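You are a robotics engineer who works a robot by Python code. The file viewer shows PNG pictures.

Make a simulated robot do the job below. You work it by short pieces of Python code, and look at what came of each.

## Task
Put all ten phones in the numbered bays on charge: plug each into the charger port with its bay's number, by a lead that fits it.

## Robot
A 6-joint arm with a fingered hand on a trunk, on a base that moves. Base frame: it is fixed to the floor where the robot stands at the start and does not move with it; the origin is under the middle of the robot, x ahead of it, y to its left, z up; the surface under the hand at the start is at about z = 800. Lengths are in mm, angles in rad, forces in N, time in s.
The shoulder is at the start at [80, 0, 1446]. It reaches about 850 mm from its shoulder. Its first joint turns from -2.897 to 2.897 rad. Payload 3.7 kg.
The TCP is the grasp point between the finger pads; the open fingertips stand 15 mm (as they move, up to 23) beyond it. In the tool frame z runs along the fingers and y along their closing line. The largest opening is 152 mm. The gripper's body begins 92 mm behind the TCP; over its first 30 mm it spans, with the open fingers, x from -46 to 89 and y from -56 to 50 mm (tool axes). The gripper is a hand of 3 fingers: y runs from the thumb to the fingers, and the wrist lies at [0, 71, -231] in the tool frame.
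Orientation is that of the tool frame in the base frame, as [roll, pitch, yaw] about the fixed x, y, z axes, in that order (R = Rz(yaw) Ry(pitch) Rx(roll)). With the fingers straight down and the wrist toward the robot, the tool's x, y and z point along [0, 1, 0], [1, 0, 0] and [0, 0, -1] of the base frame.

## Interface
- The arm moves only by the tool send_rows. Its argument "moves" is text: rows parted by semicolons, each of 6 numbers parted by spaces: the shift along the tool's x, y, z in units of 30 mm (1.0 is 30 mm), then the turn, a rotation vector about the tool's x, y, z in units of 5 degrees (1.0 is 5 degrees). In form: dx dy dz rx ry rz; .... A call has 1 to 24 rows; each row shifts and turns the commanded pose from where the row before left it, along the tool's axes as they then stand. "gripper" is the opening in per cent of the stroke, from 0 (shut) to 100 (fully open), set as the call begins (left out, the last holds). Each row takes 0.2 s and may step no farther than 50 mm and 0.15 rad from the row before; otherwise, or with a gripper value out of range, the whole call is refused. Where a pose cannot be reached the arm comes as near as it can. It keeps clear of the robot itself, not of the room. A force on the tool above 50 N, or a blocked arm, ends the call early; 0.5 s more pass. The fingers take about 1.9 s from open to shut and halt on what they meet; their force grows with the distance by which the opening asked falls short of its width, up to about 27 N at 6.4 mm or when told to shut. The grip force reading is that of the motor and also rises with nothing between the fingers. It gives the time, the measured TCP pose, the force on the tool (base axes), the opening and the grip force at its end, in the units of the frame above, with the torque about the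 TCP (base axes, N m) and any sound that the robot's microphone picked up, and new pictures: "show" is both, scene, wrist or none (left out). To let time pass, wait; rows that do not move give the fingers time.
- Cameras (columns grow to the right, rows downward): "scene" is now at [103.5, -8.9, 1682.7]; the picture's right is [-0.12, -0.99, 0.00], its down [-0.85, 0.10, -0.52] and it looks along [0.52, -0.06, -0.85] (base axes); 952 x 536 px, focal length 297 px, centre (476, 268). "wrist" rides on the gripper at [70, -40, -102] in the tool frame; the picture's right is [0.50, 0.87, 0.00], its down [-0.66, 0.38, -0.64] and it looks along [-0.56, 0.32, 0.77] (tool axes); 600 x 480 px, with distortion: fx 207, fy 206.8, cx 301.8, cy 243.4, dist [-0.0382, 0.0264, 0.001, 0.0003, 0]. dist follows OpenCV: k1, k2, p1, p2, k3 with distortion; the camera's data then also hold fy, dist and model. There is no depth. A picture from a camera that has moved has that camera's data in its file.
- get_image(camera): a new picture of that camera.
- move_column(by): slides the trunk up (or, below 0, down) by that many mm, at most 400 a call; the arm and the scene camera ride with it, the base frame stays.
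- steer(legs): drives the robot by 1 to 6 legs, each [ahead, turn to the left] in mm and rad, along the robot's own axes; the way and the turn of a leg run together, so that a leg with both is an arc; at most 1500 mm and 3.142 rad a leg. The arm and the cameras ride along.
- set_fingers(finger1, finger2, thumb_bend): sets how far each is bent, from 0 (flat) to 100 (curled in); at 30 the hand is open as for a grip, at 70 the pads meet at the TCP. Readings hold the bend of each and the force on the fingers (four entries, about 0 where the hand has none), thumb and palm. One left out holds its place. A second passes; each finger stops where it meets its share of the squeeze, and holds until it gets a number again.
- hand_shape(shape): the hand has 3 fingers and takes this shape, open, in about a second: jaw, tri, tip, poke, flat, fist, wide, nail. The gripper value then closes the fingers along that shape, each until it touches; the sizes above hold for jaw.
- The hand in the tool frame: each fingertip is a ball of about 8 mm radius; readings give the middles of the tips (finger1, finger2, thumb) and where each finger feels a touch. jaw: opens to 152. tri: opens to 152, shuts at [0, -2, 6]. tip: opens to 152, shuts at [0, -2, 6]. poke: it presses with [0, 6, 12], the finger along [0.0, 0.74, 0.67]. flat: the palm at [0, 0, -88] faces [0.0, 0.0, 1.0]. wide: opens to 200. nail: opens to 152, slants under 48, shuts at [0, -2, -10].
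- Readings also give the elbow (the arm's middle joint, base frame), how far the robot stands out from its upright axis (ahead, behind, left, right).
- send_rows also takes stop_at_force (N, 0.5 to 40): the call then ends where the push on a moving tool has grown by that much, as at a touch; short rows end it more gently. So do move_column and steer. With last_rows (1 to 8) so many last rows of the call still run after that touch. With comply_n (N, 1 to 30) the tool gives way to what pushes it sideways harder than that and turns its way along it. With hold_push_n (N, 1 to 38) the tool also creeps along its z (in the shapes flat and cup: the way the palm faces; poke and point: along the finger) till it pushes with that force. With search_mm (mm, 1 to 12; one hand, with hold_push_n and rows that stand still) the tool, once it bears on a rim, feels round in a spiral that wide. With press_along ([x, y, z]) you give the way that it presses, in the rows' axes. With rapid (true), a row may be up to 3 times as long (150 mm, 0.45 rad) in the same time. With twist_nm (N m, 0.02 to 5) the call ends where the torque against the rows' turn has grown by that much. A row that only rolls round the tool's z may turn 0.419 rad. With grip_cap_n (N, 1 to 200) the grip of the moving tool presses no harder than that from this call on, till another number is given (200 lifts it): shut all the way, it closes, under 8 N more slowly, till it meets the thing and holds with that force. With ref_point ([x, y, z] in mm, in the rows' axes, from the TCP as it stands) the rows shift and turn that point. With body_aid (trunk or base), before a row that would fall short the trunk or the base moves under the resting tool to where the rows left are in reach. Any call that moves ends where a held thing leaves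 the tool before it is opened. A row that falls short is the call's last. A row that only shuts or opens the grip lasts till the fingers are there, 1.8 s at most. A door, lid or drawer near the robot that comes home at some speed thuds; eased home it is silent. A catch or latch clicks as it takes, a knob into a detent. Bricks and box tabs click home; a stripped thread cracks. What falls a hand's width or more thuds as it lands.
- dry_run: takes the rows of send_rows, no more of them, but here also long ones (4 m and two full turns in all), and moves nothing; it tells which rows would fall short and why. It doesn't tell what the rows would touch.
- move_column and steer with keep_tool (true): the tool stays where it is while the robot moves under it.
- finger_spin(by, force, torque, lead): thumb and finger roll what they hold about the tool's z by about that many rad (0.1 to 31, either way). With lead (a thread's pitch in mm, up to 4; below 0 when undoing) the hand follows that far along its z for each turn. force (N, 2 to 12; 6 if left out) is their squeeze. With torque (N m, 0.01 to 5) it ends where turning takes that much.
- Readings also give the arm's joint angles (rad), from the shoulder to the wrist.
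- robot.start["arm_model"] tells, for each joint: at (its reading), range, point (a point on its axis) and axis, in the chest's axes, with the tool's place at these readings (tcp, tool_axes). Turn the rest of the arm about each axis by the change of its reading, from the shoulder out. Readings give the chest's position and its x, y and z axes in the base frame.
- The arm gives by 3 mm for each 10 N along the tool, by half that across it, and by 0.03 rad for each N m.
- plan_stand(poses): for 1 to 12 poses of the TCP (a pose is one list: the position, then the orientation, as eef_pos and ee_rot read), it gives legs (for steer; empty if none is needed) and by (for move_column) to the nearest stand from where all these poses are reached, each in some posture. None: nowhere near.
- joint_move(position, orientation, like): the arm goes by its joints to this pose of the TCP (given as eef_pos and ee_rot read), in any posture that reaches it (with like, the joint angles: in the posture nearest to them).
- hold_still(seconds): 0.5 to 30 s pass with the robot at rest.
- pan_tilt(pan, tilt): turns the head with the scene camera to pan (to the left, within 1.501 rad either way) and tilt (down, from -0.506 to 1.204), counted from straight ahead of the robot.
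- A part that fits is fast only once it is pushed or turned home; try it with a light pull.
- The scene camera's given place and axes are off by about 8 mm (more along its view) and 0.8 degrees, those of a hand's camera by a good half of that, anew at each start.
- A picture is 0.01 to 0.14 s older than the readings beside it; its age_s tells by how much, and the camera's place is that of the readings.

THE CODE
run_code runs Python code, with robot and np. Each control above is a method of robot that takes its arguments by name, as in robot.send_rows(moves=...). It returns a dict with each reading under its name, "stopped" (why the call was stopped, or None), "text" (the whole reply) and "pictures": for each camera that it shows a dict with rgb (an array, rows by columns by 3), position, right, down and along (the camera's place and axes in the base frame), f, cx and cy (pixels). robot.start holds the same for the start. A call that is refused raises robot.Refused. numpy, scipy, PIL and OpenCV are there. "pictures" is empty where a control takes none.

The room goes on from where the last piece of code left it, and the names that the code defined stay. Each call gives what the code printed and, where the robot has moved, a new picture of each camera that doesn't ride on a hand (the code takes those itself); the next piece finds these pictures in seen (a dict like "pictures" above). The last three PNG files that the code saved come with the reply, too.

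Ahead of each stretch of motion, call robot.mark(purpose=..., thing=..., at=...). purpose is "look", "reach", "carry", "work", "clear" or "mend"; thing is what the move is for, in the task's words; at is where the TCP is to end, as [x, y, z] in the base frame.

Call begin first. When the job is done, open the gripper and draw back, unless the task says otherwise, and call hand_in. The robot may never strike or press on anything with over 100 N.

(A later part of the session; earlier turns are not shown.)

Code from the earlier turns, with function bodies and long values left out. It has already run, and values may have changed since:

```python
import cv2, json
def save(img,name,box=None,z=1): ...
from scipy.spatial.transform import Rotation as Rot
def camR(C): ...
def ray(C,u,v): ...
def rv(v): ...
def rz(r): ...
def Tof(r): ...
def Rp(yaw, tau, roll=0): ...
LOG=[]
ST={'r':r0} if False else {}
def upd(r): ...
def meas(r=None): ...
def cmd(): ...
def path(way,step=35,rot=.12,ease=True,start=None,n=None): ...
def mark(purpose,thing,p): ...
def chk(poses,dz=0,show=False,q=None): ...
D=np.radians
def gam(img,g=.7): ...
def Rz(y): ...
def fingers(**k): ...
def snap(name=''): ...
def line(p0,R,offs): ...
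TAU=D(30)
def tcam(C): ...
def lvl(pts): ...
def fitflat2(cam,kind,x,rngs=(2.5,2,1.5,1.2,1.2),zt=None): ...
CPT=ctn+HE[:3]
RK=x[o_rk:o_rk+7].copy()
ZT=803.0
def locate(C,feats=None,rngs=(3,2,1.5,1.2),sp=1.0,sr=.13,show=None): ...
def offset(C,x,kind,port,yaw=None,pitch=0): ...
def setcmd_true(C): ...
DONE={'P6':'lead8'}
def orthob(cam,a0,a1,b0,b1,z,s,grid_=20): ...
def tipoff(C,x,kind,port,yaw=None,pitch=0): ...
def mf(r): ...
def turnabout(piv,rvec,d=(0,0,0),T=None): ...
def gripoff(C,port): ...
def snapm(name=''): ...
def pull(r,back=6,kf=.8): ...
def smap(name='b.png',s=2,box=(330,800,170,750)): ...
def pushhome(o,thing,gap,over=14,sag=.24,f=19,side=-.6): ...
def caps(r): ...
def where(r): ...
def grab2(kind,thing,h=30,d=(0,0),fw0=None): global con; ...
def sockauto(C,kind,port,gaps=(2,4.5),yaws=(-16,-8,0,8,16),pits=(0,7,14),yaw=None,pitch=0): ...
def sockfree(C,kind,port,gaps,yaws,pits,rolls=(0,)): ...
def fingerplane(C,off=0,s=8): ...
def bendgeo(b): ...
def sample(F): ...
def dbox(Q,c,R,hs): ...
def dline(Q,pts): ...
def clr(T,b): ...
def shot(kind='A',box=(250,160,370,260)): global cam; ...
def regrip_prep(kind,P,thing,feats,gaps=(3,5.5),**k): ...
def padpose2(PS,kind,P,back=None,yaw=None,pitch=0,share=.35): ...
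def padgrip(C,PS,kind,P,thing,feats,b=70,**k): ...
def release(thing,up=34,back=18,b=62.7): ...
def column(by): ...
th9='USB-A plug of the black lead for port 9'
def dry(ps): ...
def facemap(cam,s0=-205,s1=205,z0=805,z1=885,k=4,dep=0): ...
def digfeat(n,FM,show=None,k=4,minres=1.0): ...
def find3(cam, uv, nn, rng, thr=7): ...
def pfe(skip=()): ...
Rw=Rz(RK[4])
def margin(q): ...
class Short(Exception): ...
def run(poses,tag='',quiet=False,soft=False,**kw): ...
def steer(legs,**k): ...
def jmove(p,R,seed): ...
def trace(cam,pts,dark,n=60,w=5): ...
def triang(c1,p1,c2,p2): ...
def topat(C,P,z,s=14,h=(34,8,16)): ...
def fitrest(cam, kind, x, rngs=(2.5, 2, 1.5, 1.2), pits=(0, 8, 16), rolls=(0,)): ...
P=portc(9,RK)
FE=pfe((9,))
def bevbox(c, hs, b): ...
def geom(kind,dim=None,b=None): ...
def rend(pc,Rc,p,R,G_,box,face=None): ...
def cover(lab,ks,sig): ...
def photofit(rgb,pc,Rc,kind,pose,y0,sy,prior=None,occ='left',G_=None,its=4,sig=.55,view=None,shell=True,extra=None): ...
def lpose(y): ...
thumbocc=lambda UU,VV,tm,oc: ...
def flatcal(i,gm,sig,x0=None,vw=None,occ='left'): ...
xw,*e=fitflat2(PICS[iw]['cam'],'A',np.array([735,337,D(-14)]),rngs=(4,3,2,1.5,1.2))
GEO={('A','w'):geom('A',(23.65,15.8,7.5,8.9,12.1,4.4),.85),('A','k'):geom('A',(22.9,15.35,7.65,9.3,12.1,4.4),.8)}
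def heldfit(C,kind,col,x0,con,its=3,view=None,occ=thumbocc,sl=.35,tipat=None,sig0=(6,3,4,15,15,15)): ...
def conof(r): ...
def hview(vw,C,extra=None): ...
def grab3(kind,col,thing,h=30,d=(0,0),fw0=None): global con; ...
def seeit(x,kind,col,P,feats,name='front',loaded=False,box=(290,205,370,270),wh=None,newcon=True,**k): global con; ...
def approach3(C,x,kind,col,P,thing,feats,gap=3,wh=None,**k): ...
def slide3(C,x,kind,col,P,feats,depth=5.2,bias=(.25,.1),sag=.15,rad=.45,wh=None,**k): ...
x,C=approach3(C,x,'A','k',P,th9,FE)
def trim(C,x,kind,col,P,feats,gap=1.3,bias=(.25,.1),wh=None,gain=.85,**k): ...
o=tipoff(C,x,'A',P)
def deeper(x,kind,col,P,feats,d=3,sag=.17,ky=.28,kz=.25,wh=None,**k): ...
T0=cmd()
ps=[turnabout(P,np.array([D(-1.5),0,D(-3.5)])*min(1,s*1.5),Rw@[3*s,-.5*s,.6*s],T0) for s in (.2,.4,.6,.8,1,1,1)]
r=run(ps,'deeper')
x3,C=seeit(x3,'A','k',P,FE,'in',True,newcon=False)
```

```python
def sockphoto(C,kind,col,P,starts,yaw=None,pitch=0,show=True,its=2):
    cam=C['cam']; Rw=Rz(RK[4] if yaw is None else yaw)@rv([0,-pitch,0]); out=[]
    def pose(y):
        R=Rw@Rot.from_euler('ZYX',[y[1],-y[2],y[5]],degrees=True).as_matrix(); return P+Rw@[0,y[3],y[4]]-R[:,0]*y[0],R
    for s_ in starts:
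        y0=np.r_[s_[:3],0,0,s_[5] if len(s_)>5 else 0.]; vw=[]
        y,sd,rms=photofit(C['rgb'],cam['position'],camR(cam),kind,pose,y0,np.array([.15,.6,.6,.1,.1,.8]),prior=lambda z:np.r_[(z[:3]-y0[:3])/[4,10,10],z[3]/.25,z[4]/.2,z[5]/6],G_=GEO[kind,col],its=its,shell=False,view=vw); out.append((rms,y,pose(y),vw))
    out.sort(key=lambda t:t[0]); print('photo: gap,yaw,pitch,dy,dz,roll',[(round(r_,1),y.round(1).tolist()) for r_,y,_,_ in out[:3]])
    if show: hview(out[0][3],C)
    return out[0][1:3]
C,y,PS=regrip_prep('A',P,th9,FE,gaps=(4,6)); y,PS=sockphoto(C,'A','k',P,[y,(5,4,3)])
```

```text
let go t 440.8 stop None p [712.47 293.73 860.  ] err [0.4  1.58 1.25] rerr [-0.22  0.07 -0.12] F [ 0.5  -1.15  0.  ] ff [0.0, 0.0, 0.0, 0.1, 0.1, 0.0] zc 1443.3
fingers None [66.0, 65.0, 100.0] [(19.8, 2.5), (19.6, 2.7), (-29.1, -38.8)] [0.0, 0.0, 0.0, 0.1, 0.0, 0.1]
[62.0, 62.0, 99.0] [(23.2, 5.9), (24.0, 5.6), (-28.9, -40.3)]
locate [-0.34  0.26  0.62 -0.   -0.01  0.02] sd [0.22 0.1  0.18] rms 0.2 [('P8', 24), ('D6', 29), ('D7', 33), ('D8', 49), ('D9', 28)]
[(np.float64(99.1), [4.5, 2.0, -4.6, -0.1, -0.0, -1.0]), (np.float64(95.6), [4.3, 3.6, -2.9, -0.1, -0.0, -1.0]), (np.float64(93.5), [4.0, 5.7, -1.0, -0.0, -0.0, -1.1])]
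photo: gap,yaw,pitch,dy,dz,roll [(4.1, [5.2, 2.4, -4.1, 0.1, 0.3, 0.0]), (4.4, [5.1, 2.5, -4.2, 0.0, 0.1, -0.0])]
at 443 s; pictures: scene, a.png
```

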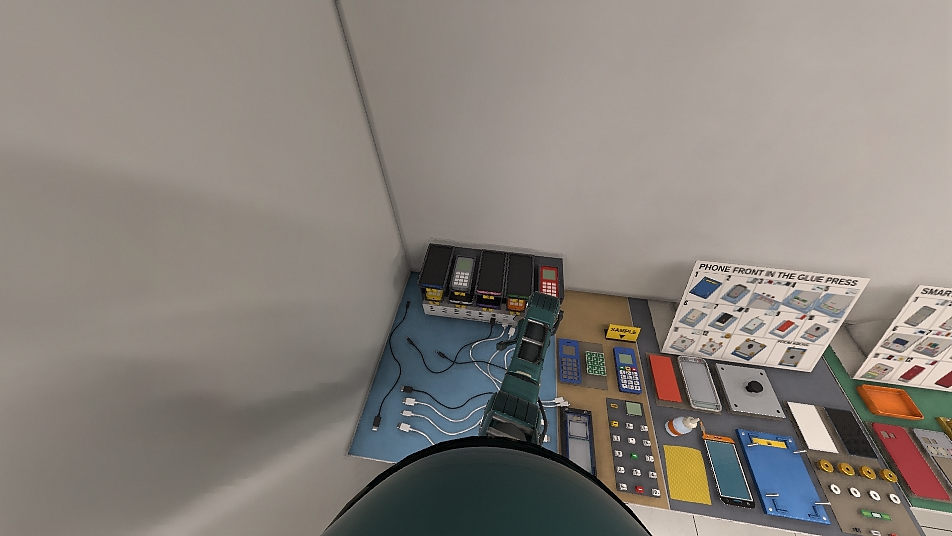

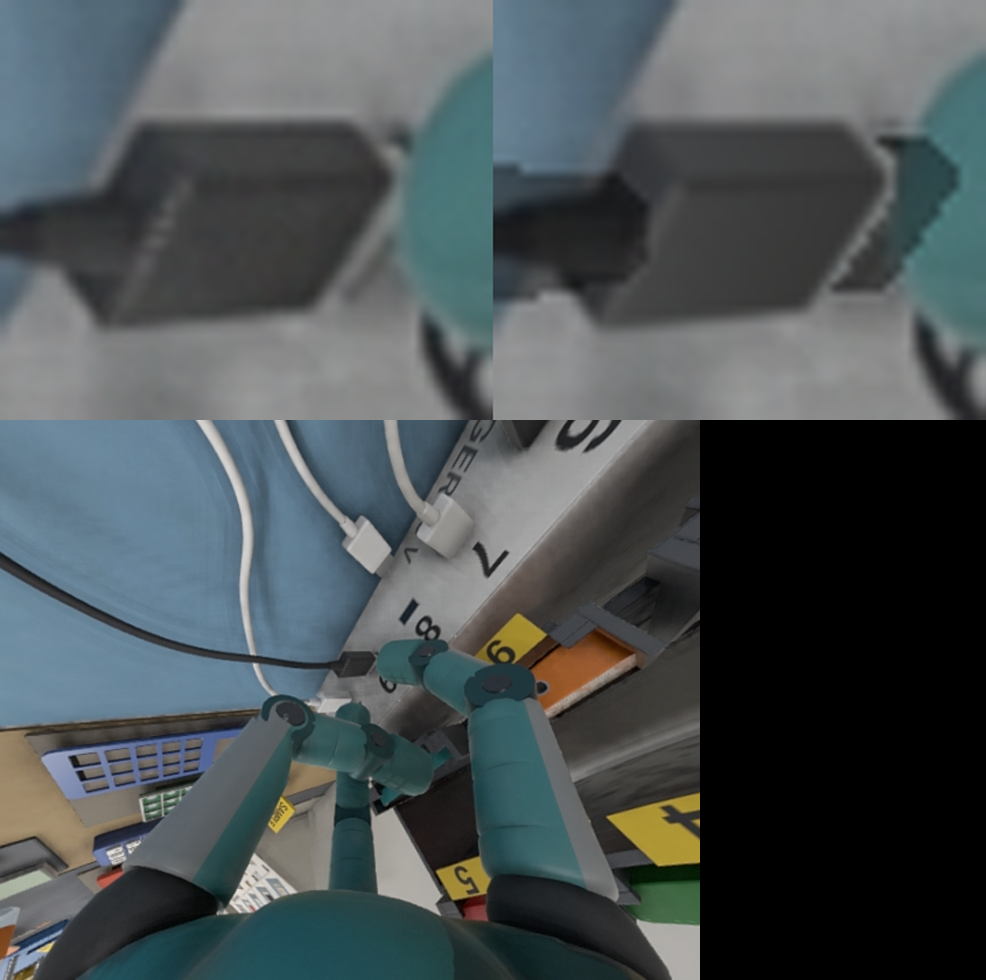

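```python
C,o=padgrip(C,PS,'A',P,th9,FE)
if o is not None:
    r=pushhome(o,th9,4.8,side=0,sag=.28); C=snapm('pushed'); locate(C,FE); where(r); print(gripoff(C,P))
save(np.hstack([gam(topat(C,P,P[2]+3.5),.6),cv2.resize(gam(C['rgb'],.8),(735,588))]),'a.png')
```

```text
to pads t 443.7 stop None p [713.73 290.61 837.2 ] err [-1.93 -0.81 -0.66] rerr [-0.06  0.06 -0.13] F [-0.6  -0.29  0.  ] ff [0.0, 0.1, 0.1, 0.0, 0.0, 0.0] zc 1443.3
locate [-0.68  0.09  0.04 -0.03 -0.    0.02] sd [0.2  0.09 0.14] rms 0.21 [('P8', 14), ('D6', 32), ('D7', 33), ('D8', 12), ('D9', 52)]
landing [-1.98 -0.38 -0.49] [0.0, 0.1]
fingers None [64.0, 64.0, 100.0] [(16.6, 9.3), (15.8, 9.9), (-28.9, -40.3)] [7.5, 7.3, 0.0, 0.0, 0.1, 0.1]
[array([11.6,  8.3, -4.9]), array([11.7, -8.1, -4.8])] [-0.34 -0.05  0.31]
locate [-0.86  0.06  0.08  0.01 -0.    0.02] sd [0.19 0.09 0.13] rms 0.22 [('P8', 24), ('D6', 32), ('D7', 33), ('D8', 54), ('D9', 52)]
grip [-22.01  -0.67  -3.18]
{'heard': 'snap'}
push t 446.6 stop None p [723.08 291.59 842.3 ] err [-11.38  -0.31  -2.94] rerr [ 0.13  1.26 -0.07] F [-17.29  -0.79  -1.6 ] ff [13.5, 13.4, 0.1, 0.0, 0.0, 0.0] zc 1442.9
heard snap [-17.29  -0.79  -1.6 ] [array([11.3,  8.3, -5.1]), array([12. , -7.7, -5. ])]
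locate [-0.35  0.03  0.15  0.02 -0.01  0.03] sd [0.18 0.08 0.14] rms 0.17 [('P8', 24), ('D6', 17), ('D7', 33), ('D8', 54), ('D9', 52)]
F [-17.29  -0.79  -1.6 ] T [ 0.    0.1  -0.03] acts at y,z [-2. -6.]
[-12.08  -0.03   0.85]
at 447 s; pictures: scene, a.png
```

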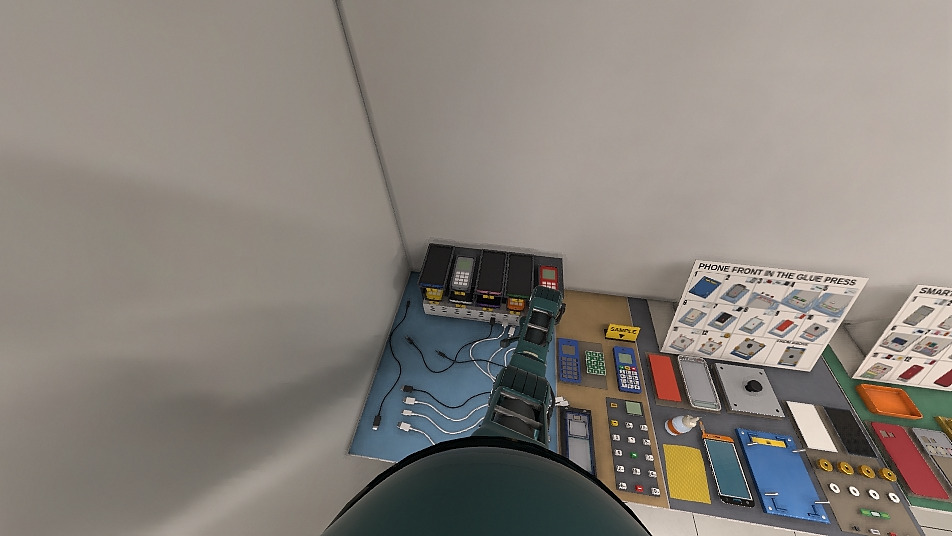

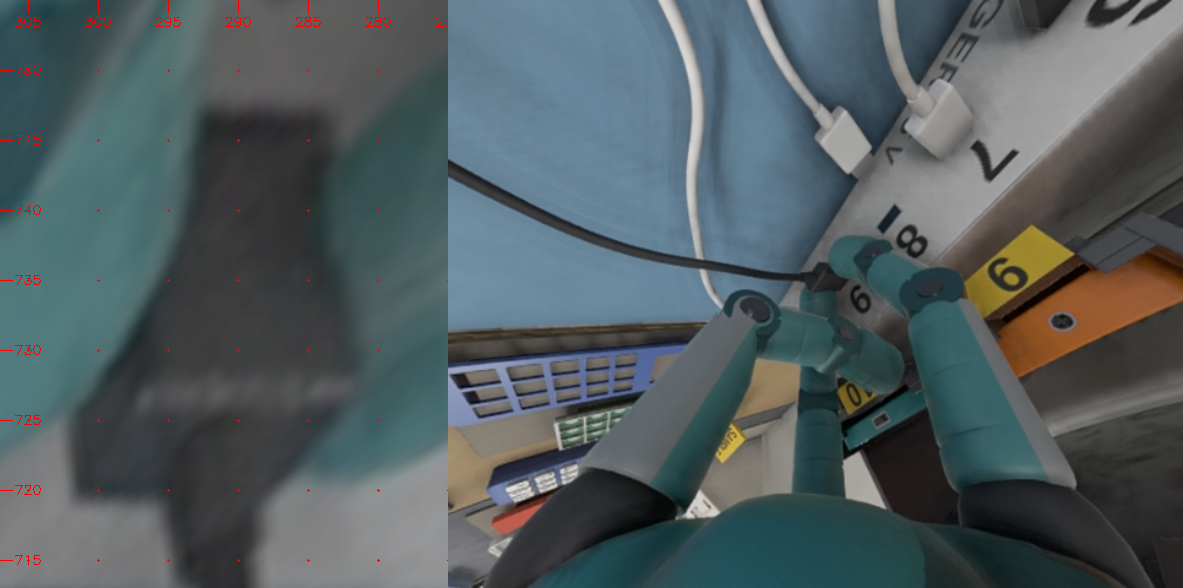

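```python
r=pull(ST['r'],5,kf=.72); DONE['P9']='lead9'; pre=release(th9)
th8='USB-A plug of the white lead for port 8'; H=(np.array([655,372,850.]),Rp(D(-25),TAU)); ps=path(pre+[(np.array([680,330,872.]),Rp(D(-10),TAU)),H],step=26); print(chk(ps)[:2])
run(ps[:3],'clear',quiet=True); mark('mend',th8,[650,375,812]); r=run(ps[3:],'over cable'); FE=pfe(())
C=snap('cable'); locate(C,FE); save(gam(C['rgb'],.8),'a.png',z=1.6); save(orthob(C['cam'],520,760,280,520,ZT+2,4),'c.png'); S=smap()
```

```text
pull t 447.7 stop None p [721.02 291.54 841.9 ] err [ 4.01 -0.13  0.05] rerr [-0.12 -0.06 -0.07] F [ 3.57  0.53 -0.2 ] ff [7.3, 6.7, 0.0, 0.0, 0.0, 0.1] zc 1442.6
pull force [ 2.56  0.35 -1.04] None
fingers None [62.0, 62.0, 100.0] [(23.4, 7.3), (23.4, 7.2), (-28.9, -40.3)] [0.0, 0.0, 0.1, 0.0, 0.0, 0.0]
(np.float64(0.177), np.float64(0.0))
over cable t 451.1 stop None p [655.2  371.87 848.  ] err [ 0.2  -0.13 -2.  ] rerr [-0.2  -0.03 -0.15] F [-0.31 -0.4  -0.3 ] ff [0.0, 0.1, 0.0, 0.0, 0.0, 0.1] zc 1443.4
locate [-0.31  0.2  -1.    0.01  0.01  0.02] sd [0.21 0.12 0.17] rms 0.26 [('P5', 24), ('D5', 47), ('D6', 51), ('D7', 15), ('D9', 52), ('D10', 25)]
at 451 s; pictures: scene, a.png, c.png, b.png
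```

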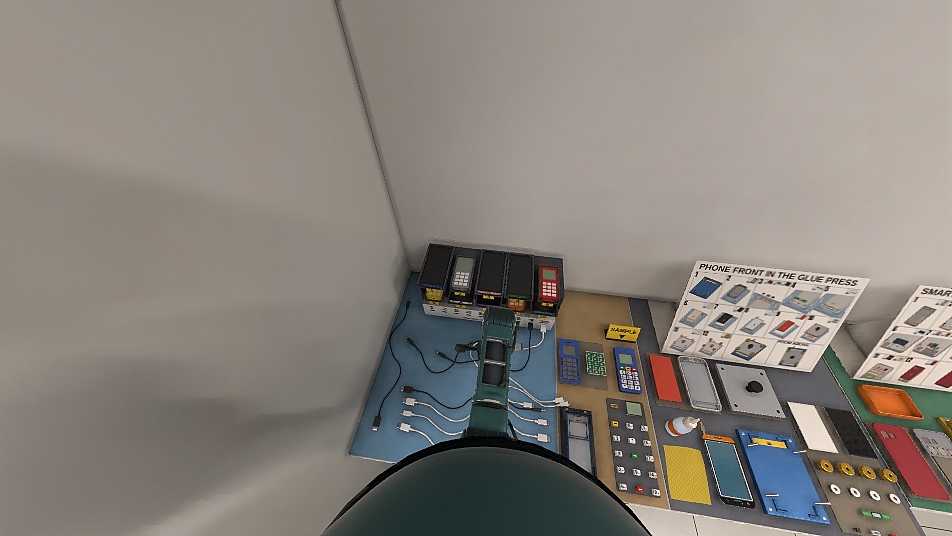

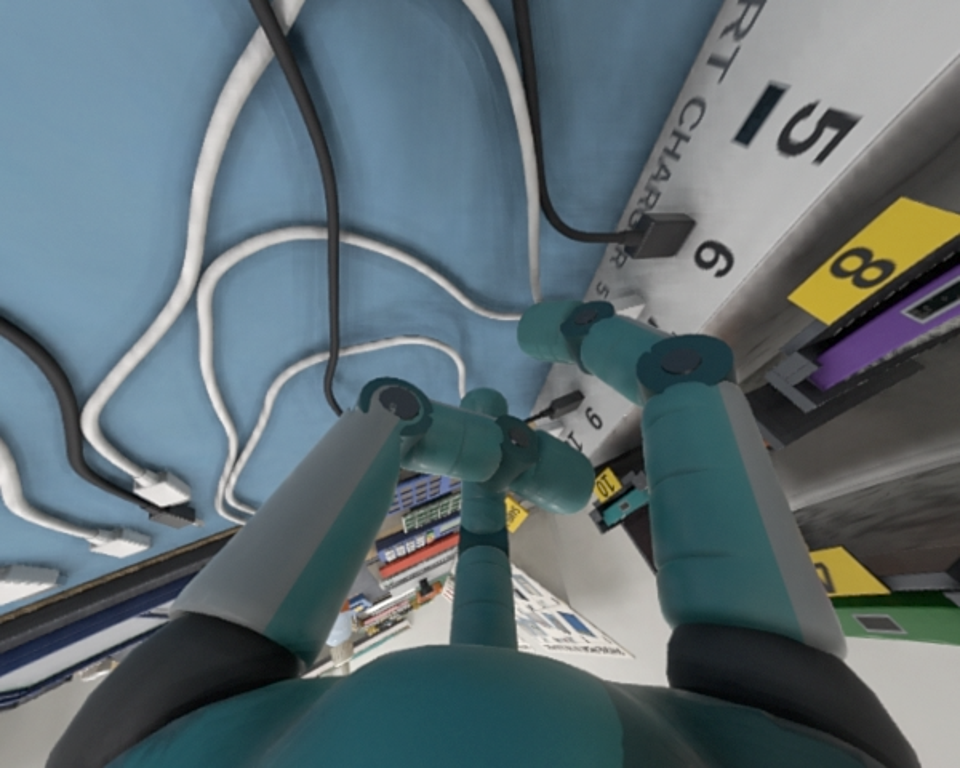

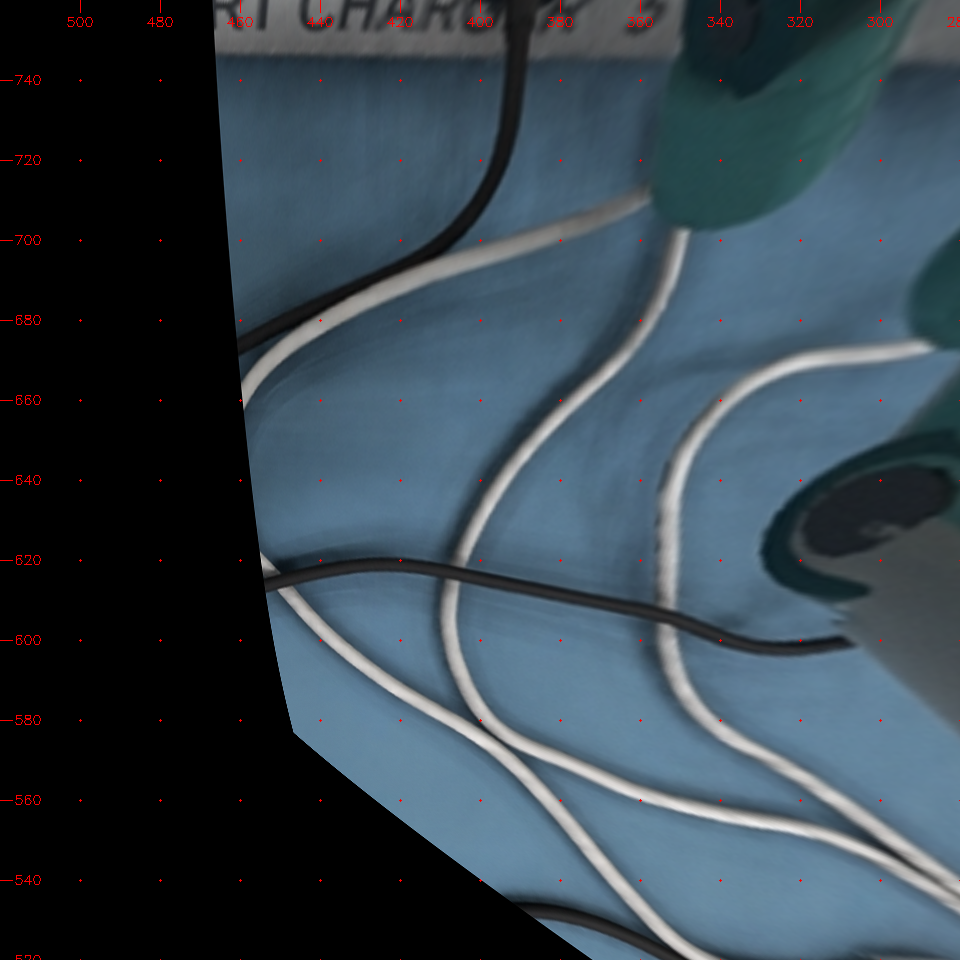

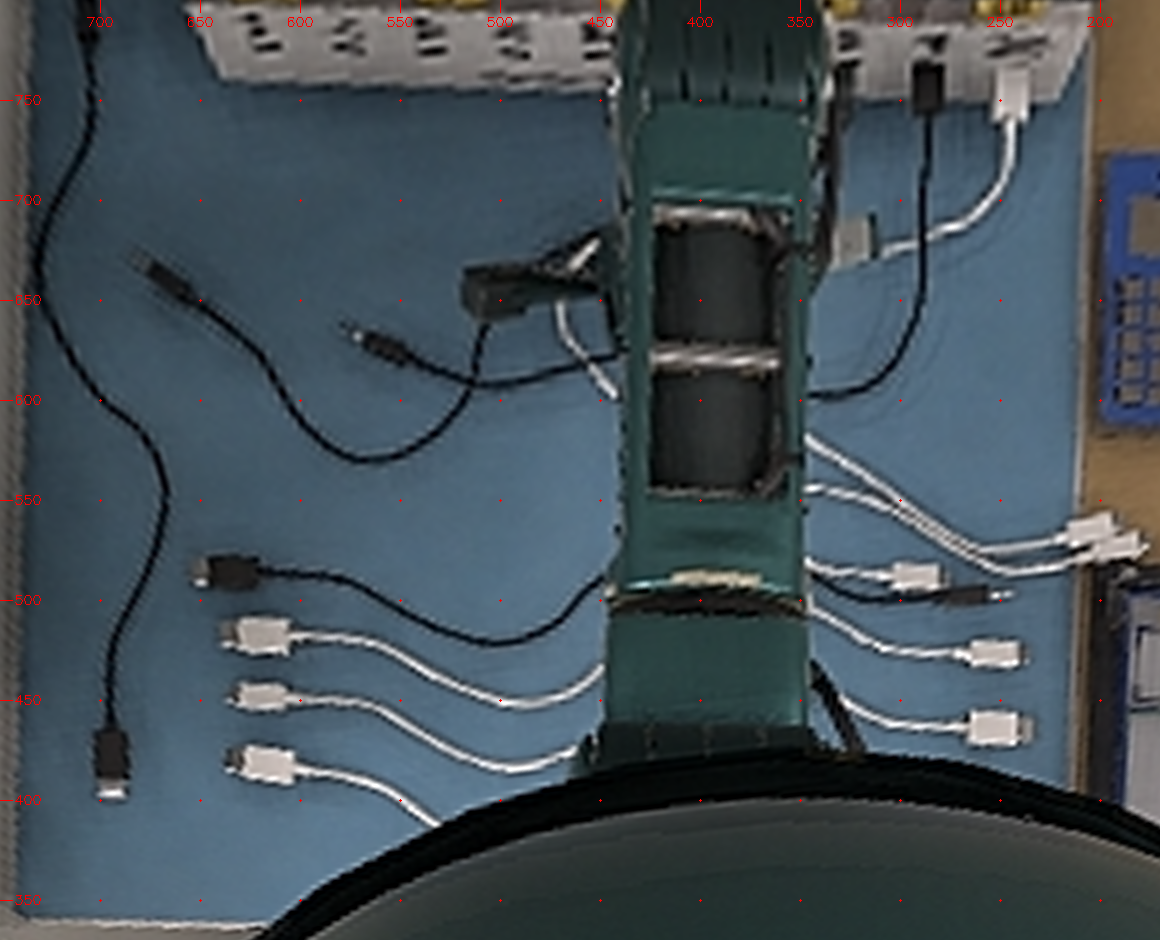

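```python
setcmd_true(C); R1=Rp(D(-6),D(48)); tipw=np.array([720.3,343.8,818.5]); tt=np.array([0,-25,6.]); G=(tipw-R1@tt,R1); H=(G[0]+[-24,3,20],R1); print(G[0],chk(path([H,G]))[:2])
mark('mend',th8,G[0]); r=run(path([H],step=9,rot=.06),'hover',gripper=4); r=fingers(thumb_bend=59); 
if r['fingertips'][2][2]<3: r=upd(robot.hold_still(seconds=.5))
print(r['fingertips']); C=snap('thumb'); locate(C,FE); save(gam(C['rgb'],.8),'a.png',z=1.8)
```

```text
[732.5  342.52 841.09] (np.float64(0.29), np.float64(0.0))
hover t 453.4 stop None p [709.55 343.26 861.7 ] err [ 1.05 -2.26  0.61] rerr [ 0.02  0.18 -0.19] F [ 0.42 -1.09 -0.3 ] ff [0.0, 0.0, 0.1, 0.1, 0.1, 0.0] zc 1442.6
fingers None [74.0, 74.0, 60.0] [(10.3, -10.0), (10.0, -9.9), (20.7, 0.3)] [0.0, 0.0, 0.1, 0.0, 0.0, 0.0]
[[9.1, 4.8, -10.0], [-8.8, 4.7, -9.9], [-0.1, -20.7, 0.3]]
locate [ 0.78 -1.22 -0.04  0.09 -0.   -0.04] sd [0.15 0.09 0.11] rms 0.17 [('P5', 18), ('P8', 24), ('D5', 47), ('D6', 51), ('D7', 33), ('D10', 69)]
at 455 s; pictures: scene, a.png
```

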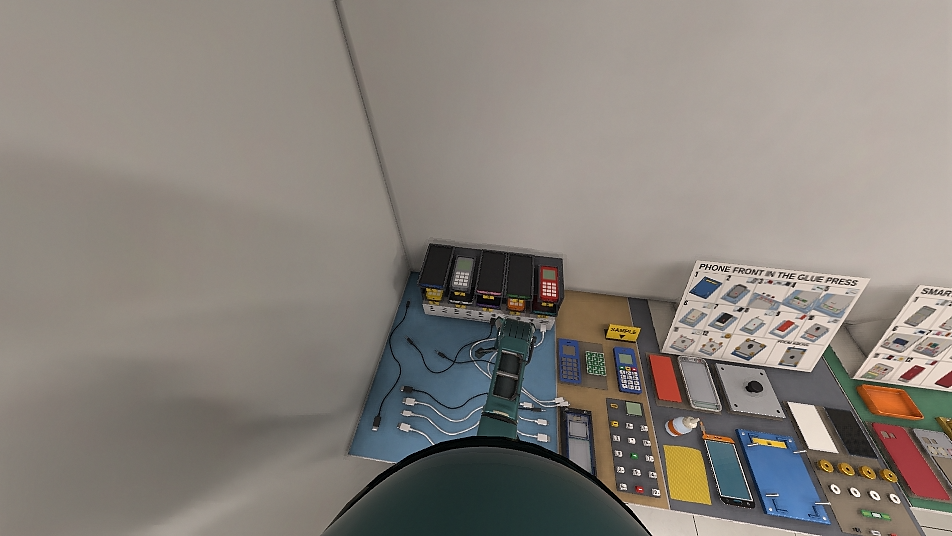

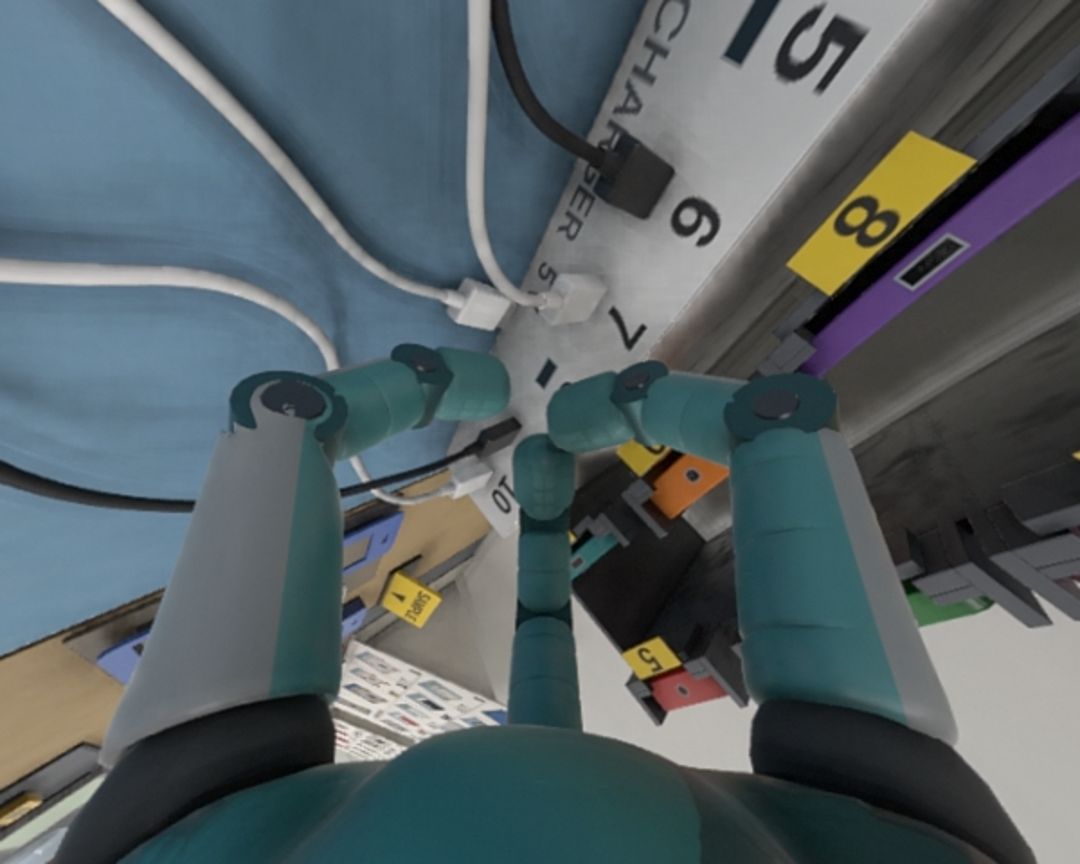

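```python
tc=tcam(C)
for nm,(u,v) in dict(pip=(295/1.8,401/1.8),dip=(425/1.8,363/1.8)).items():
    rr=ray(tc,u,v); q=CPT+rr*(9-CPT[0])/rr[0]; print(nm,q.round(1),(R1@(q-[9,0,0]-np.array(r['fingertips'][2]))).round(1))
xw2,*e=fitflat2(C['cam'],'A',xw,rngs=(3,2,1.5,1.2)); print(xw2[:2],np.degrees(xw2[2]),e)
```

```text
pip [  9.  -56.7 -44.5] [-57.1   6.1   3.2]
dip [  9.  -39.4 -14.8] [-23.6   2.6  -3.8]
[735.85 342.16] -16.847097373113204 [0.97, 151, 162]
at 455 s; pictures: none, as the robot has not moved
```

```python
setcmd_true(C); R1=Rp(D(-2),D(44)); f_=np.array([np.cos(xw2[2]),np.sin(xw2[2]),0]); tipw=np.array([xw2[0],xw2[1],818.5])-17*f_; tt=np.array([0,-24,3.]); G=(tipw-R1@tt,R1)
r=run(path([(G[0]+[-3,0,9],R1)],step=9),'near'); tt=np.array(r['fingertips'][2]); tt[0]=0; print(tt); C=snap('thumb'); locate(C,FE); setcmd_true(C); G=(tipw-R1@tt,R1)
r=run(line(G[0],R1,[(0,0,d) for d in (4,2,.5,-1,-2.5,-4,-5.5)]),'touch',stop_at_force=1.5); print(r.get('touch'),r['fingertips'],meas()[0]-G[0]); C=snapm('thumb'); save(gam(C['rgb'],.8),'a.png',z=1.8)
```

```text
near t 456.2 stop None p [733.03 349.12 848.2 ] err [1.28 2.56 1.87] rerr [ 0.34 -0.22  0.11] F [ 0.22 -0.04  0.2 ] ff [0.1, 0.1, 0.0, 0.0, 0.1, 0.0] zc 1442.6
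[  0.  -20.7   0.3]
locate [ 0.22  0.2   0.24  0.12 -0.01 -0.03] sd [0.11 0.08 0.08] rms 0.18 [('P5', 24), ('P8', 24), ('D5', 47), ('D6', 51), ('D7', 9), ('D9', 40), ('D10', 78)]
{'stopped in row 6': "the force on the tool changed by as much as was asked; the commanded pose now lies on the row's line, as far along as the tool got"}
touch t 458.2 stop stopped in row 6: the force on the tool changed by as much as was asked; the commanded pose now lies on the row's line, as far along as the tool got p [732.45 344.76 829.8 ] err [0. 0. 0.] rerr [0. 0. 0.] F [0.84 0.11 0.1 ] ff [0.1, 0.0, 0.0, 0.1, 0.0, 0.0] zc 1442.6
None [[9.1, 4.8, -10.0], [-8.8, 4.7, -9.9], [0.0, -20.4, -2.3]] [-1.8  -1.81 -3.3 ]
at 458 s; pictures: scene, a.png
```

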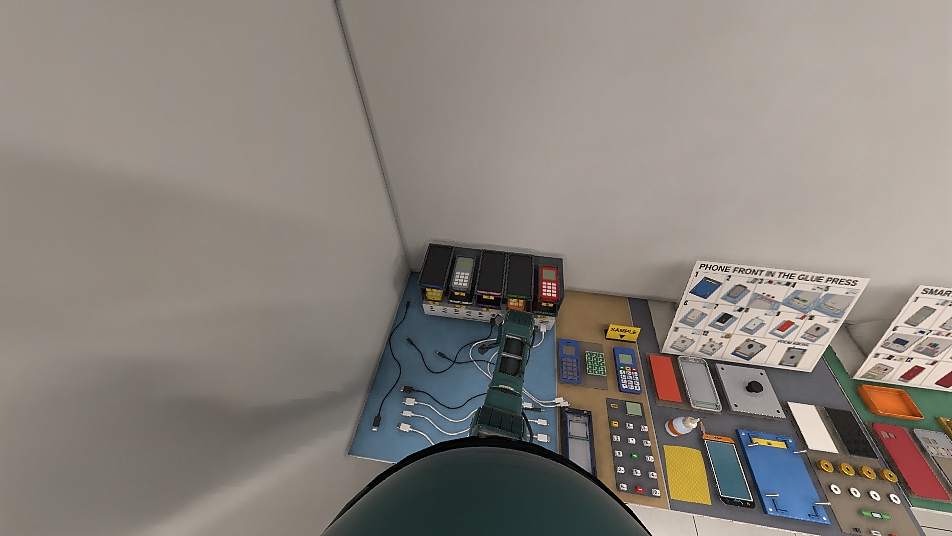

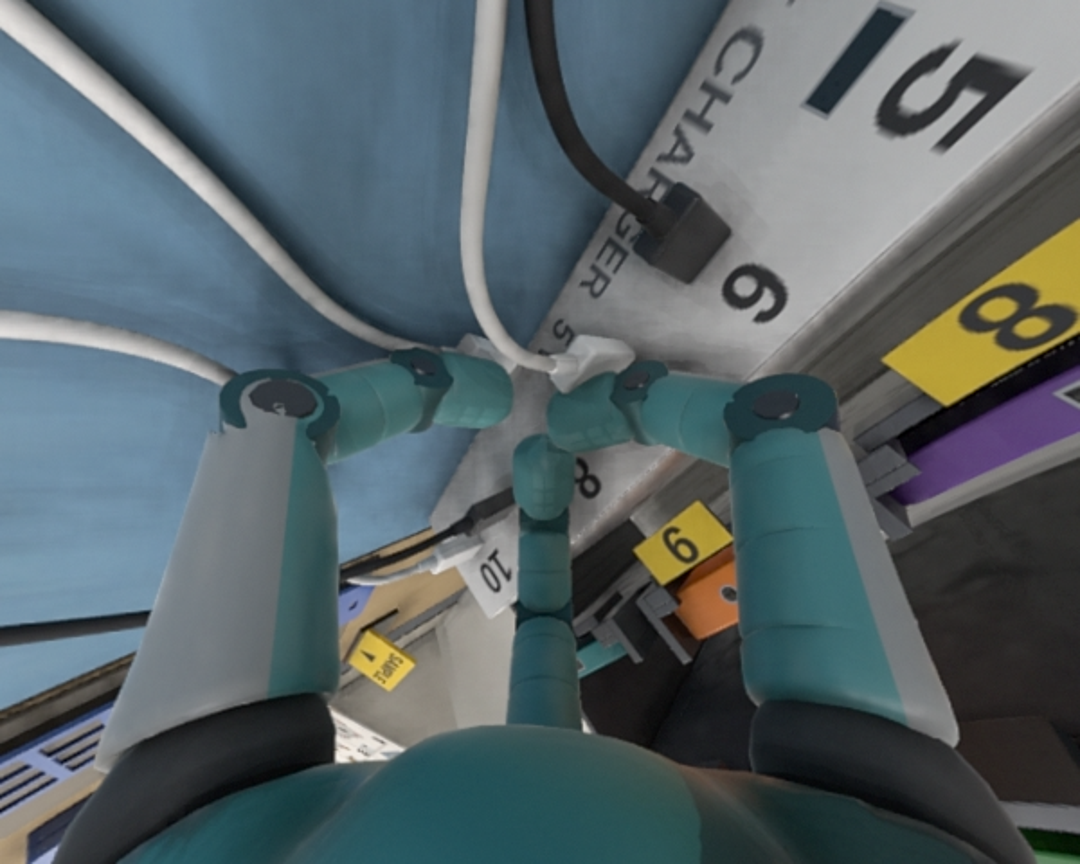

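```python
p,R=cmd(); mark('mend',th8,p+[-60,45,0]); dn=[float(v) for v in R.T@np.array([0,0,-1.])]
r=run(line(p,R,[(0,-1,0),(-1,-1.8,0),(-4,-2,0),(-9,-1.5,0),(-15,0,0),(-21,1.5,0),(-26,3,0),(-30,4.5,0)]),'drag',hold_push_n=2,press_along=dn); print(r.get('touch'),r['fingertips'][2]); ST['cmd']=(Tof(r)[0],ST['cmd'][1])
C=snapm('thumb'); locate(C,FE); save(gam(C['rgb'],.8),'a.png',z=1.8)
```

```text
drag t 460.3 stop None p [702.81 349.09 827.4 ] err [ 0.36 -0.17 -2.4 ] rerr [-0.06  0.   -0.06] F [-0.33  0.38  0.6 ] ff [0.0, 0.0, 0.1, 0.0, 0.6, 0.1] zc 1442.6
[None, None, [-0.1, -45.7, -6.8]] [0.5, -19.0, -3.6]
locate [ 0.07  0.04  0.15 -0.03  0.    0.01] sd [0.17 0.1  0.1 ] rms 0.17 [('P5', 24), ('D5', 47), ('D6', 51), ('D8', 54), ('D9', 38)]
at 460 s; pictures: scene, a.png
```

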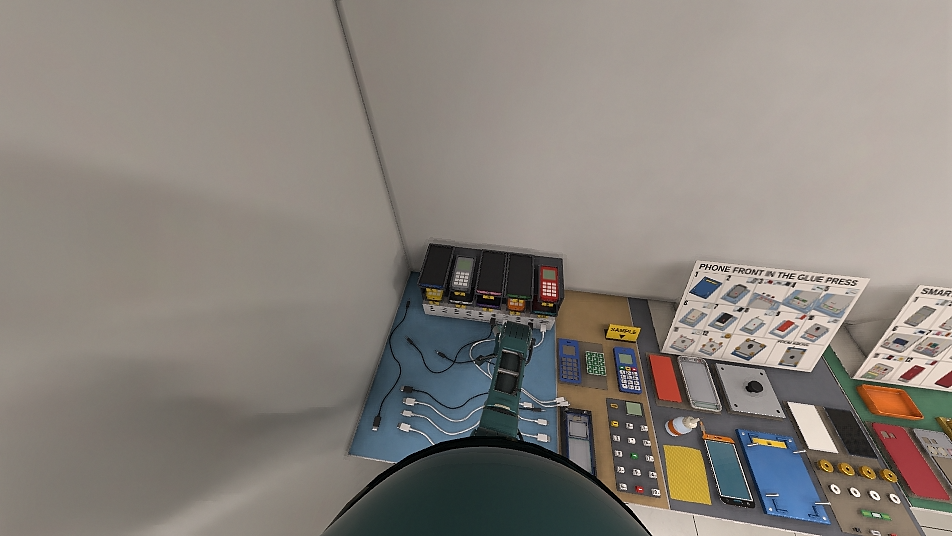

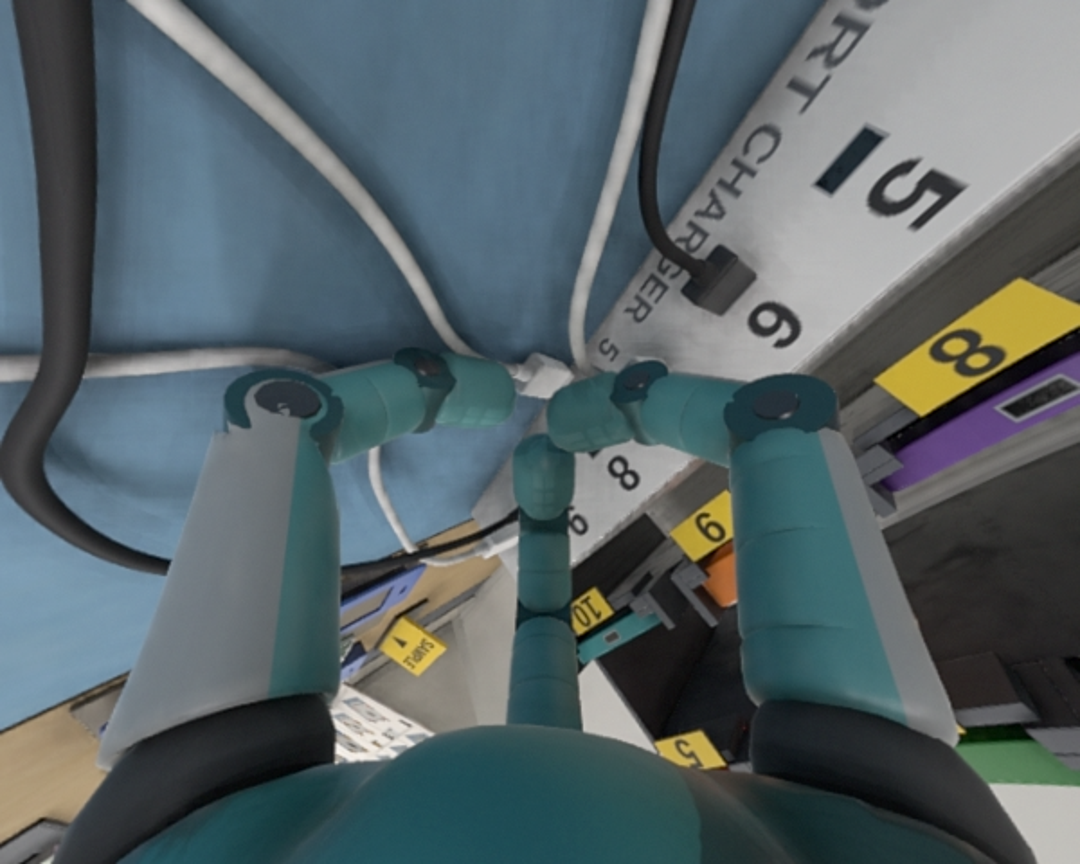

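```python
last=None
for l in LOG:
    k=(l['bend'][2],l['shape'])
    if k!=last and l['bend'][2]<94: print(l['t'],l['shape'],l['bend'],l['fingertips'][2],rz(l)[0])
    last=k
xw3,*e=fitflat2(C['cam'],'A',xw2,rngs=(4,3,2,1.5,1.2)); print(xw3[:2],np.degrees(xw3[2]),e); save(orthob(C['cam'],620,760,290,450,ZT+3,6),'a.png')
```

```text
8.9 jaw [36.0, 36.0, 37.0] [0.2, -72.5, 5.4] (72.7, 6.2)
34.2 jaw [30.0, 30.0, 31.0] [0.5, -84.0, 6.2] (84.9, 5.9)
38.8 fingers [59.0, 58.0, 74.0] [0.1, 9.4, -11.6] (28.5, 8.6)
52.9 nail [31.0, 32.0, 31.0] [0.3, -81.3, 7.4] (82.3, 7.2)
55.6 nail [68.0, 68.0, 54.0] [-0.1, -24.1, -9.8] (23.4, -9.8)
69.6 nail [69.0, 69.0, 55.0] [-0.3, -21.7, -8.6] (22.2, -10.4)
97.0 nail [67.0, 68.0, 55.0] [0.5, -20.0, -9.6] (24.7, -10.2)
114.8 nail [69.0, 69.0, 55.0] [-0.3, -22.3, -9.5] (19.9, -9.6)
126.2 nail [69.0, 69.0, 55.0] [0.3, -21.0, -9.6] (21.2, -9.7)
151.0 nail [68.0, 69.0, 56.0] [0.0, -20.0, -9.3] (22.5, -10.0)
163.8 nail [69.0, 69.0, 55.0] [0.6, -21.2, -9.3] (20.9, -9.7)
183.8 nail [69.0, 68.0, 55.0] [0.0, -20.3, -9.9] (22.4, -9.9)
195.8 nail [69.0, 69.0, 55.0] [0.3, -21.4, -10.7] (21.2, -9.8)
207.0 nail [68.0, 68.0, 56.0] [0.0, -19.4, -9.6] (23.1, -10.2)
239.3 nail [68.0, 69.0, 56.0] [-0.6, -20.5, -10.2] (23.0, -9.8)
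257.7 nail [68.0, 68.0, 56.0] [-0.3, -20.2, -9.6] (22.9, -10.5)
278.0 nail [69.0, 69.0, 55.0] [-0.1, -21.1, -8.9] (20.7, -10.7)
297.1 nail [68.0, 69.0, 56.0] [-0.2, -19.8, -10.1] (21.9, -9.6)
316.2 nail [69.0, 69.0, 55.0] [0.2, -21.0, -10.8] (21.4, -9.6)
385.8 nail [69.0, 69.0, 55.0] [-0.6, -22.2, -10.5] (21.9, -10.1)
401.8 nail [67.0, 69.0, 56.0] [-0.1, -19.8, -9.8] (23.9, -9.9)
422.3 nail [70.0, 70.0, 55.0] [0.2, -20.6, -10.6] (20.0, -10.0)
440.8 nail [69.0, 68.0, 56.0] [-0.5, -20.5, -10.0] (21.9, -10.8)
453.4 nail [74.0, 74.0, 61.0] [-0.7, -11.2, -9.6] (10.3, -10.0)
454.3 fingers [74.0, 74.0, 60.0] [-0.1, -20.7, 0.3] (10.3, -10.0)
458.2 fingers [74.0, 74.0, 59.0] [0.0, -20.4, -2.3] (10.3, -10.0)
[736.36 342.59] -14.436685733989108 [0.82, 124, 156]
at 460 s; pictures: a.png
```

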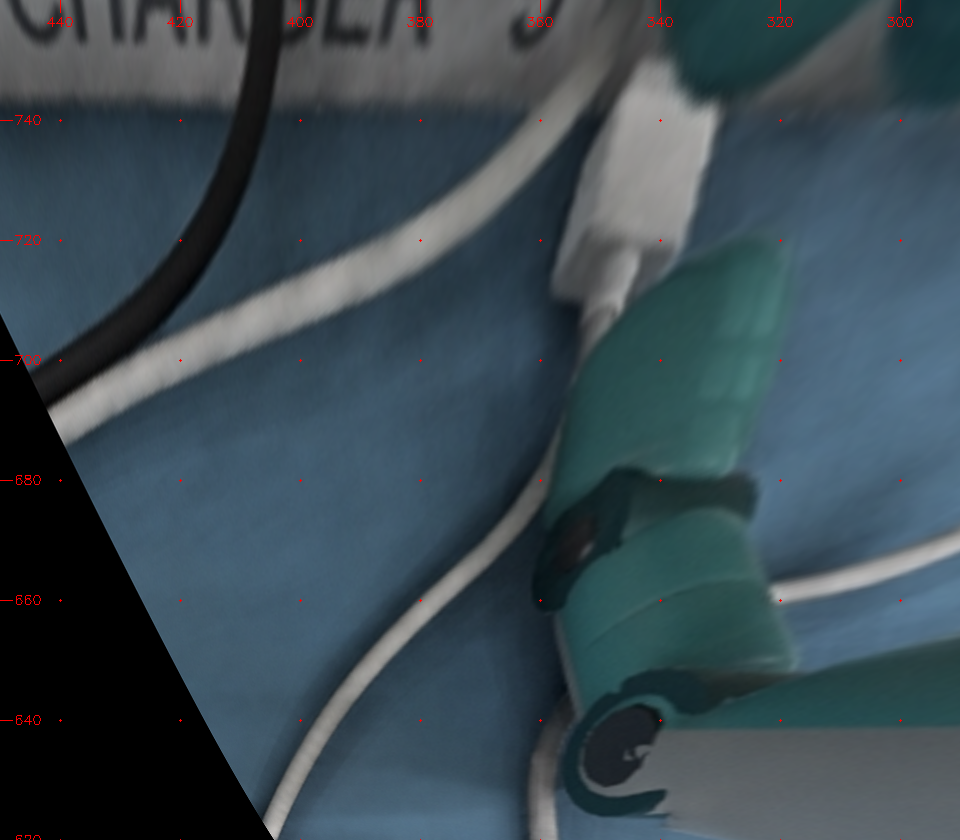

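```python
setcmd_true(C); p,R=cmd(); R1=Rp(D(32),D(44)); f_=np.array([np.cos(xw3[2]),np.sin(xw3[2]),0]); tipw=np.array([xw3[0],xw3[1],818.3])-16*f_; tt=np.array([-13.5,7.8,6.]); G=(tipw-R1@tt,R1); H=(G[0]+[-8,-3,32],R1)
ps=path([(p+[-4,-2,20],R),H],step=14,rot=.11); print(G[0],chk(ps+[G,(G[0]+[-60,50,0],R1)])[:2]); mark('mend',th8,G[0])
run(ps[:2],'up',quiet=True); r=run(ps[2:],'hover',gripper=17); r=fingers(finger2=66,thumb_bend=100)
if r['fingertips'][1][2]<5: r=upd(robot.hold_still(seconds=.6))
print(r['fingertips']); C=snap('poke'); locate(C,FE); save(gam(C['rgb'],.8),'a.png',z=1.8)
```

```text
[705.42 352.85 817.2 ] (np.float64(0.546), np.float64(0.0))
hover t 463.2 stop None p [698.26 349.58 849.  ] err [ 0.84 -0.27 -0.2 ] rerr [-0.05 -0.14  0.14] F [-0.33 -0.76 -0.7 ] ff [0.1, 0.1, 0.0, 0.1, 0.1, 0.0] zc 1442.6
fingers None [69.0, 72.0, 94.0] [(20.8, -10.0), (9.6, -0.6), (-25.2, -34.3)] [0.1, 0.0, 0.0, 0.0, 0.0, 0.0]
[[18.1, 10.2, -10.0], [-14.3, 7.8, 6.1], [-0.8, 28.8, -40.6]]
locate [ 0.9   0.72  0.55  0.05 -0.02 -0.01] sd [0.21 0.15 0.14] rms 0.25 [('P1', 13), ('P2', 24), ('P3', 24), ('P4', 24), ('P5', 24), ('D3', 37), ('D4', 37), ('D5', 47), ('D6', 12), ('D9', 25)]
at 465 s; pictures: scene, a.png
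```

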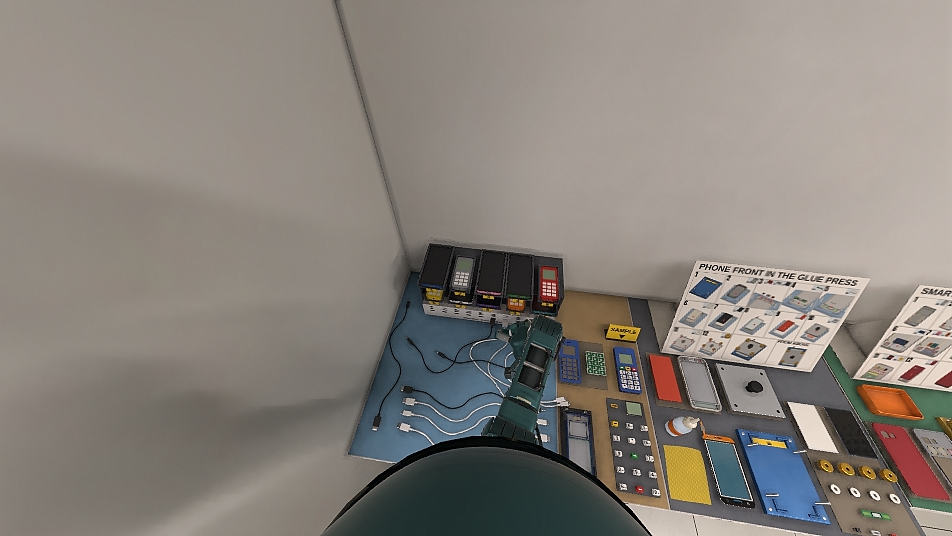

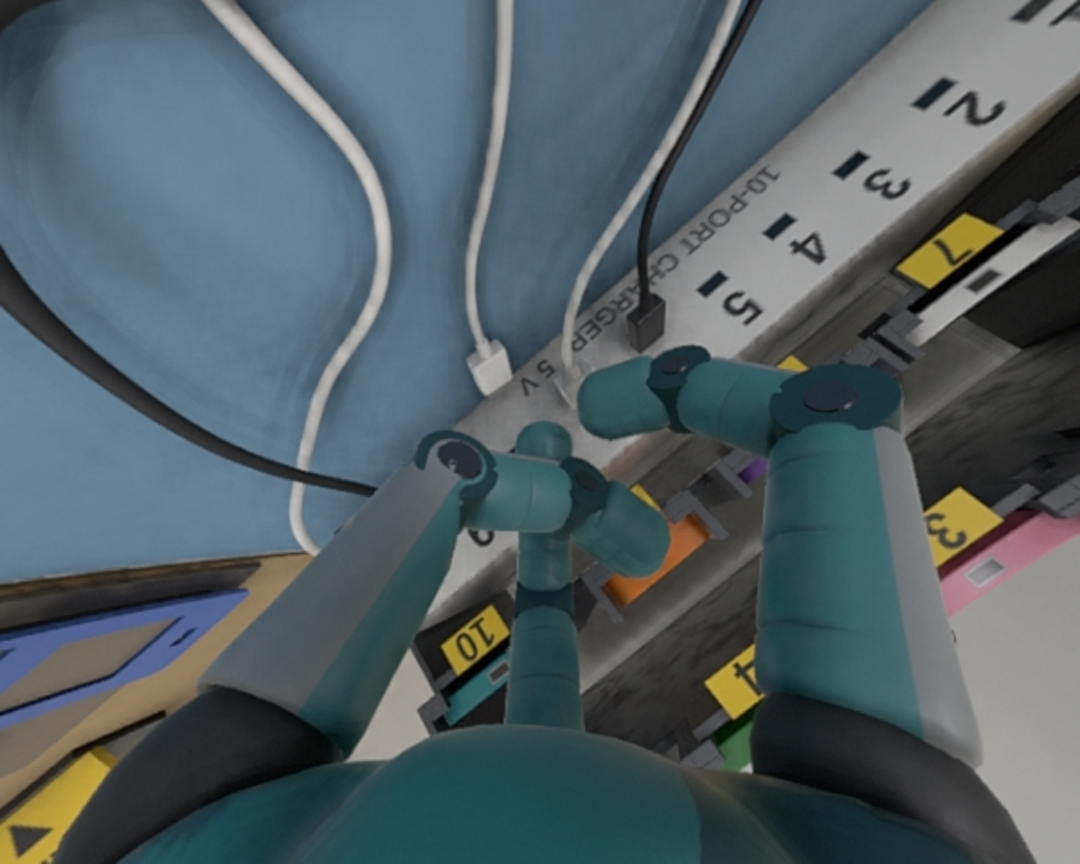

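```python
setcmd_true(C); tt=np.array(r['fingertips'][1]); G=(tipw-R1@tt,R1)
run(path([(G[0]+[-2,-1,14],R1),(G[0]+[0,0,4],R1)],step=12),'near',quiet=True)
r=run(line(G[0],R1,[(0,0,d) for d in (2,.5,-1,-2.5,-4,-5.5)]),'touch',stop_at_force=1.5); print(r.get('touch'),r['fingertips'],meas()[0]-G[0],r['finger forces'])
p,R=cmd(); dn=[float(v) for v in R.T@np.array([0,0,-1.])]
r=run(line(p,R,[(0,0,-.3),(-1,0,-.5),(-4,.5,-.5),(-9,1.5,-.5),(-15,3,-.5),(-20,4,-.5),(-25,5.5,-.5)]),'drag',hold_push_n=2,press_along=dn); print(r.get('touch'),r['fingertips'][1]); ST['cmd']=(Tof(r)[0],ST['cmd'][1])
C=snapm('poke'); locate(C,FE); save(gam(C['rgb'],.8),'a.png',z=1.8)
```

```text
{'stopped in row 4': "the force on the tool changed by as much as was asked; the commanded pose now lies on the row's line, as far along as the tool got"}
touch t 467.7 stop stopped in row 4: the force on the tool changed by as much as was asked; the commanded pose now lies on the row's line, as far along as the tool got p [704.42 352.65 817.1 ] err [0. 0. 0.] rerr [0. 0. 0.] F [ 0.82 -0.25  1.3 ] ff [0.0, 0.7, 0.0, 0.0, 0.0, 0.0] zc 1442.6
[None, [-14.9, 2.6, 15.8], None] [[18.1, 10.2, -10.0], [-13.6, 7.2, 6.8], [0.3, 28.7, -40.3]] [-0.51 -0.84 -0.17] [0.0, 0.7, 0.0, 0.0, 0.0, 0.0]
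drag t 469.6 stop None p [678.58 359.61 815.4 ] err [-0.84  1.46 -1.2 ] rerr [-0.06  0.1  -0.11] F [-0.38  0.17  0.4 ] ff [0.0, 0.0, 0.1, 0.0, 0.0, 0.0] zc 1442.6
None [-13.0, 8.3, 5.8]
locate [ 1.15  0.24  0.96  0.1  -0.02 -0.05] sd [0.15 0.13 0.12] rms 0.26 [('P1', 24), ('P2', 24), ('P3', 24), ('P4', 24), ('P5', 13), ('D3', 37), ('D4', 37), ('D6', 30), ('D7', 23), ('D8', 13), ('D9', 22), ('D10', 78)]
at 470 s; pictures: scene, a.png
```

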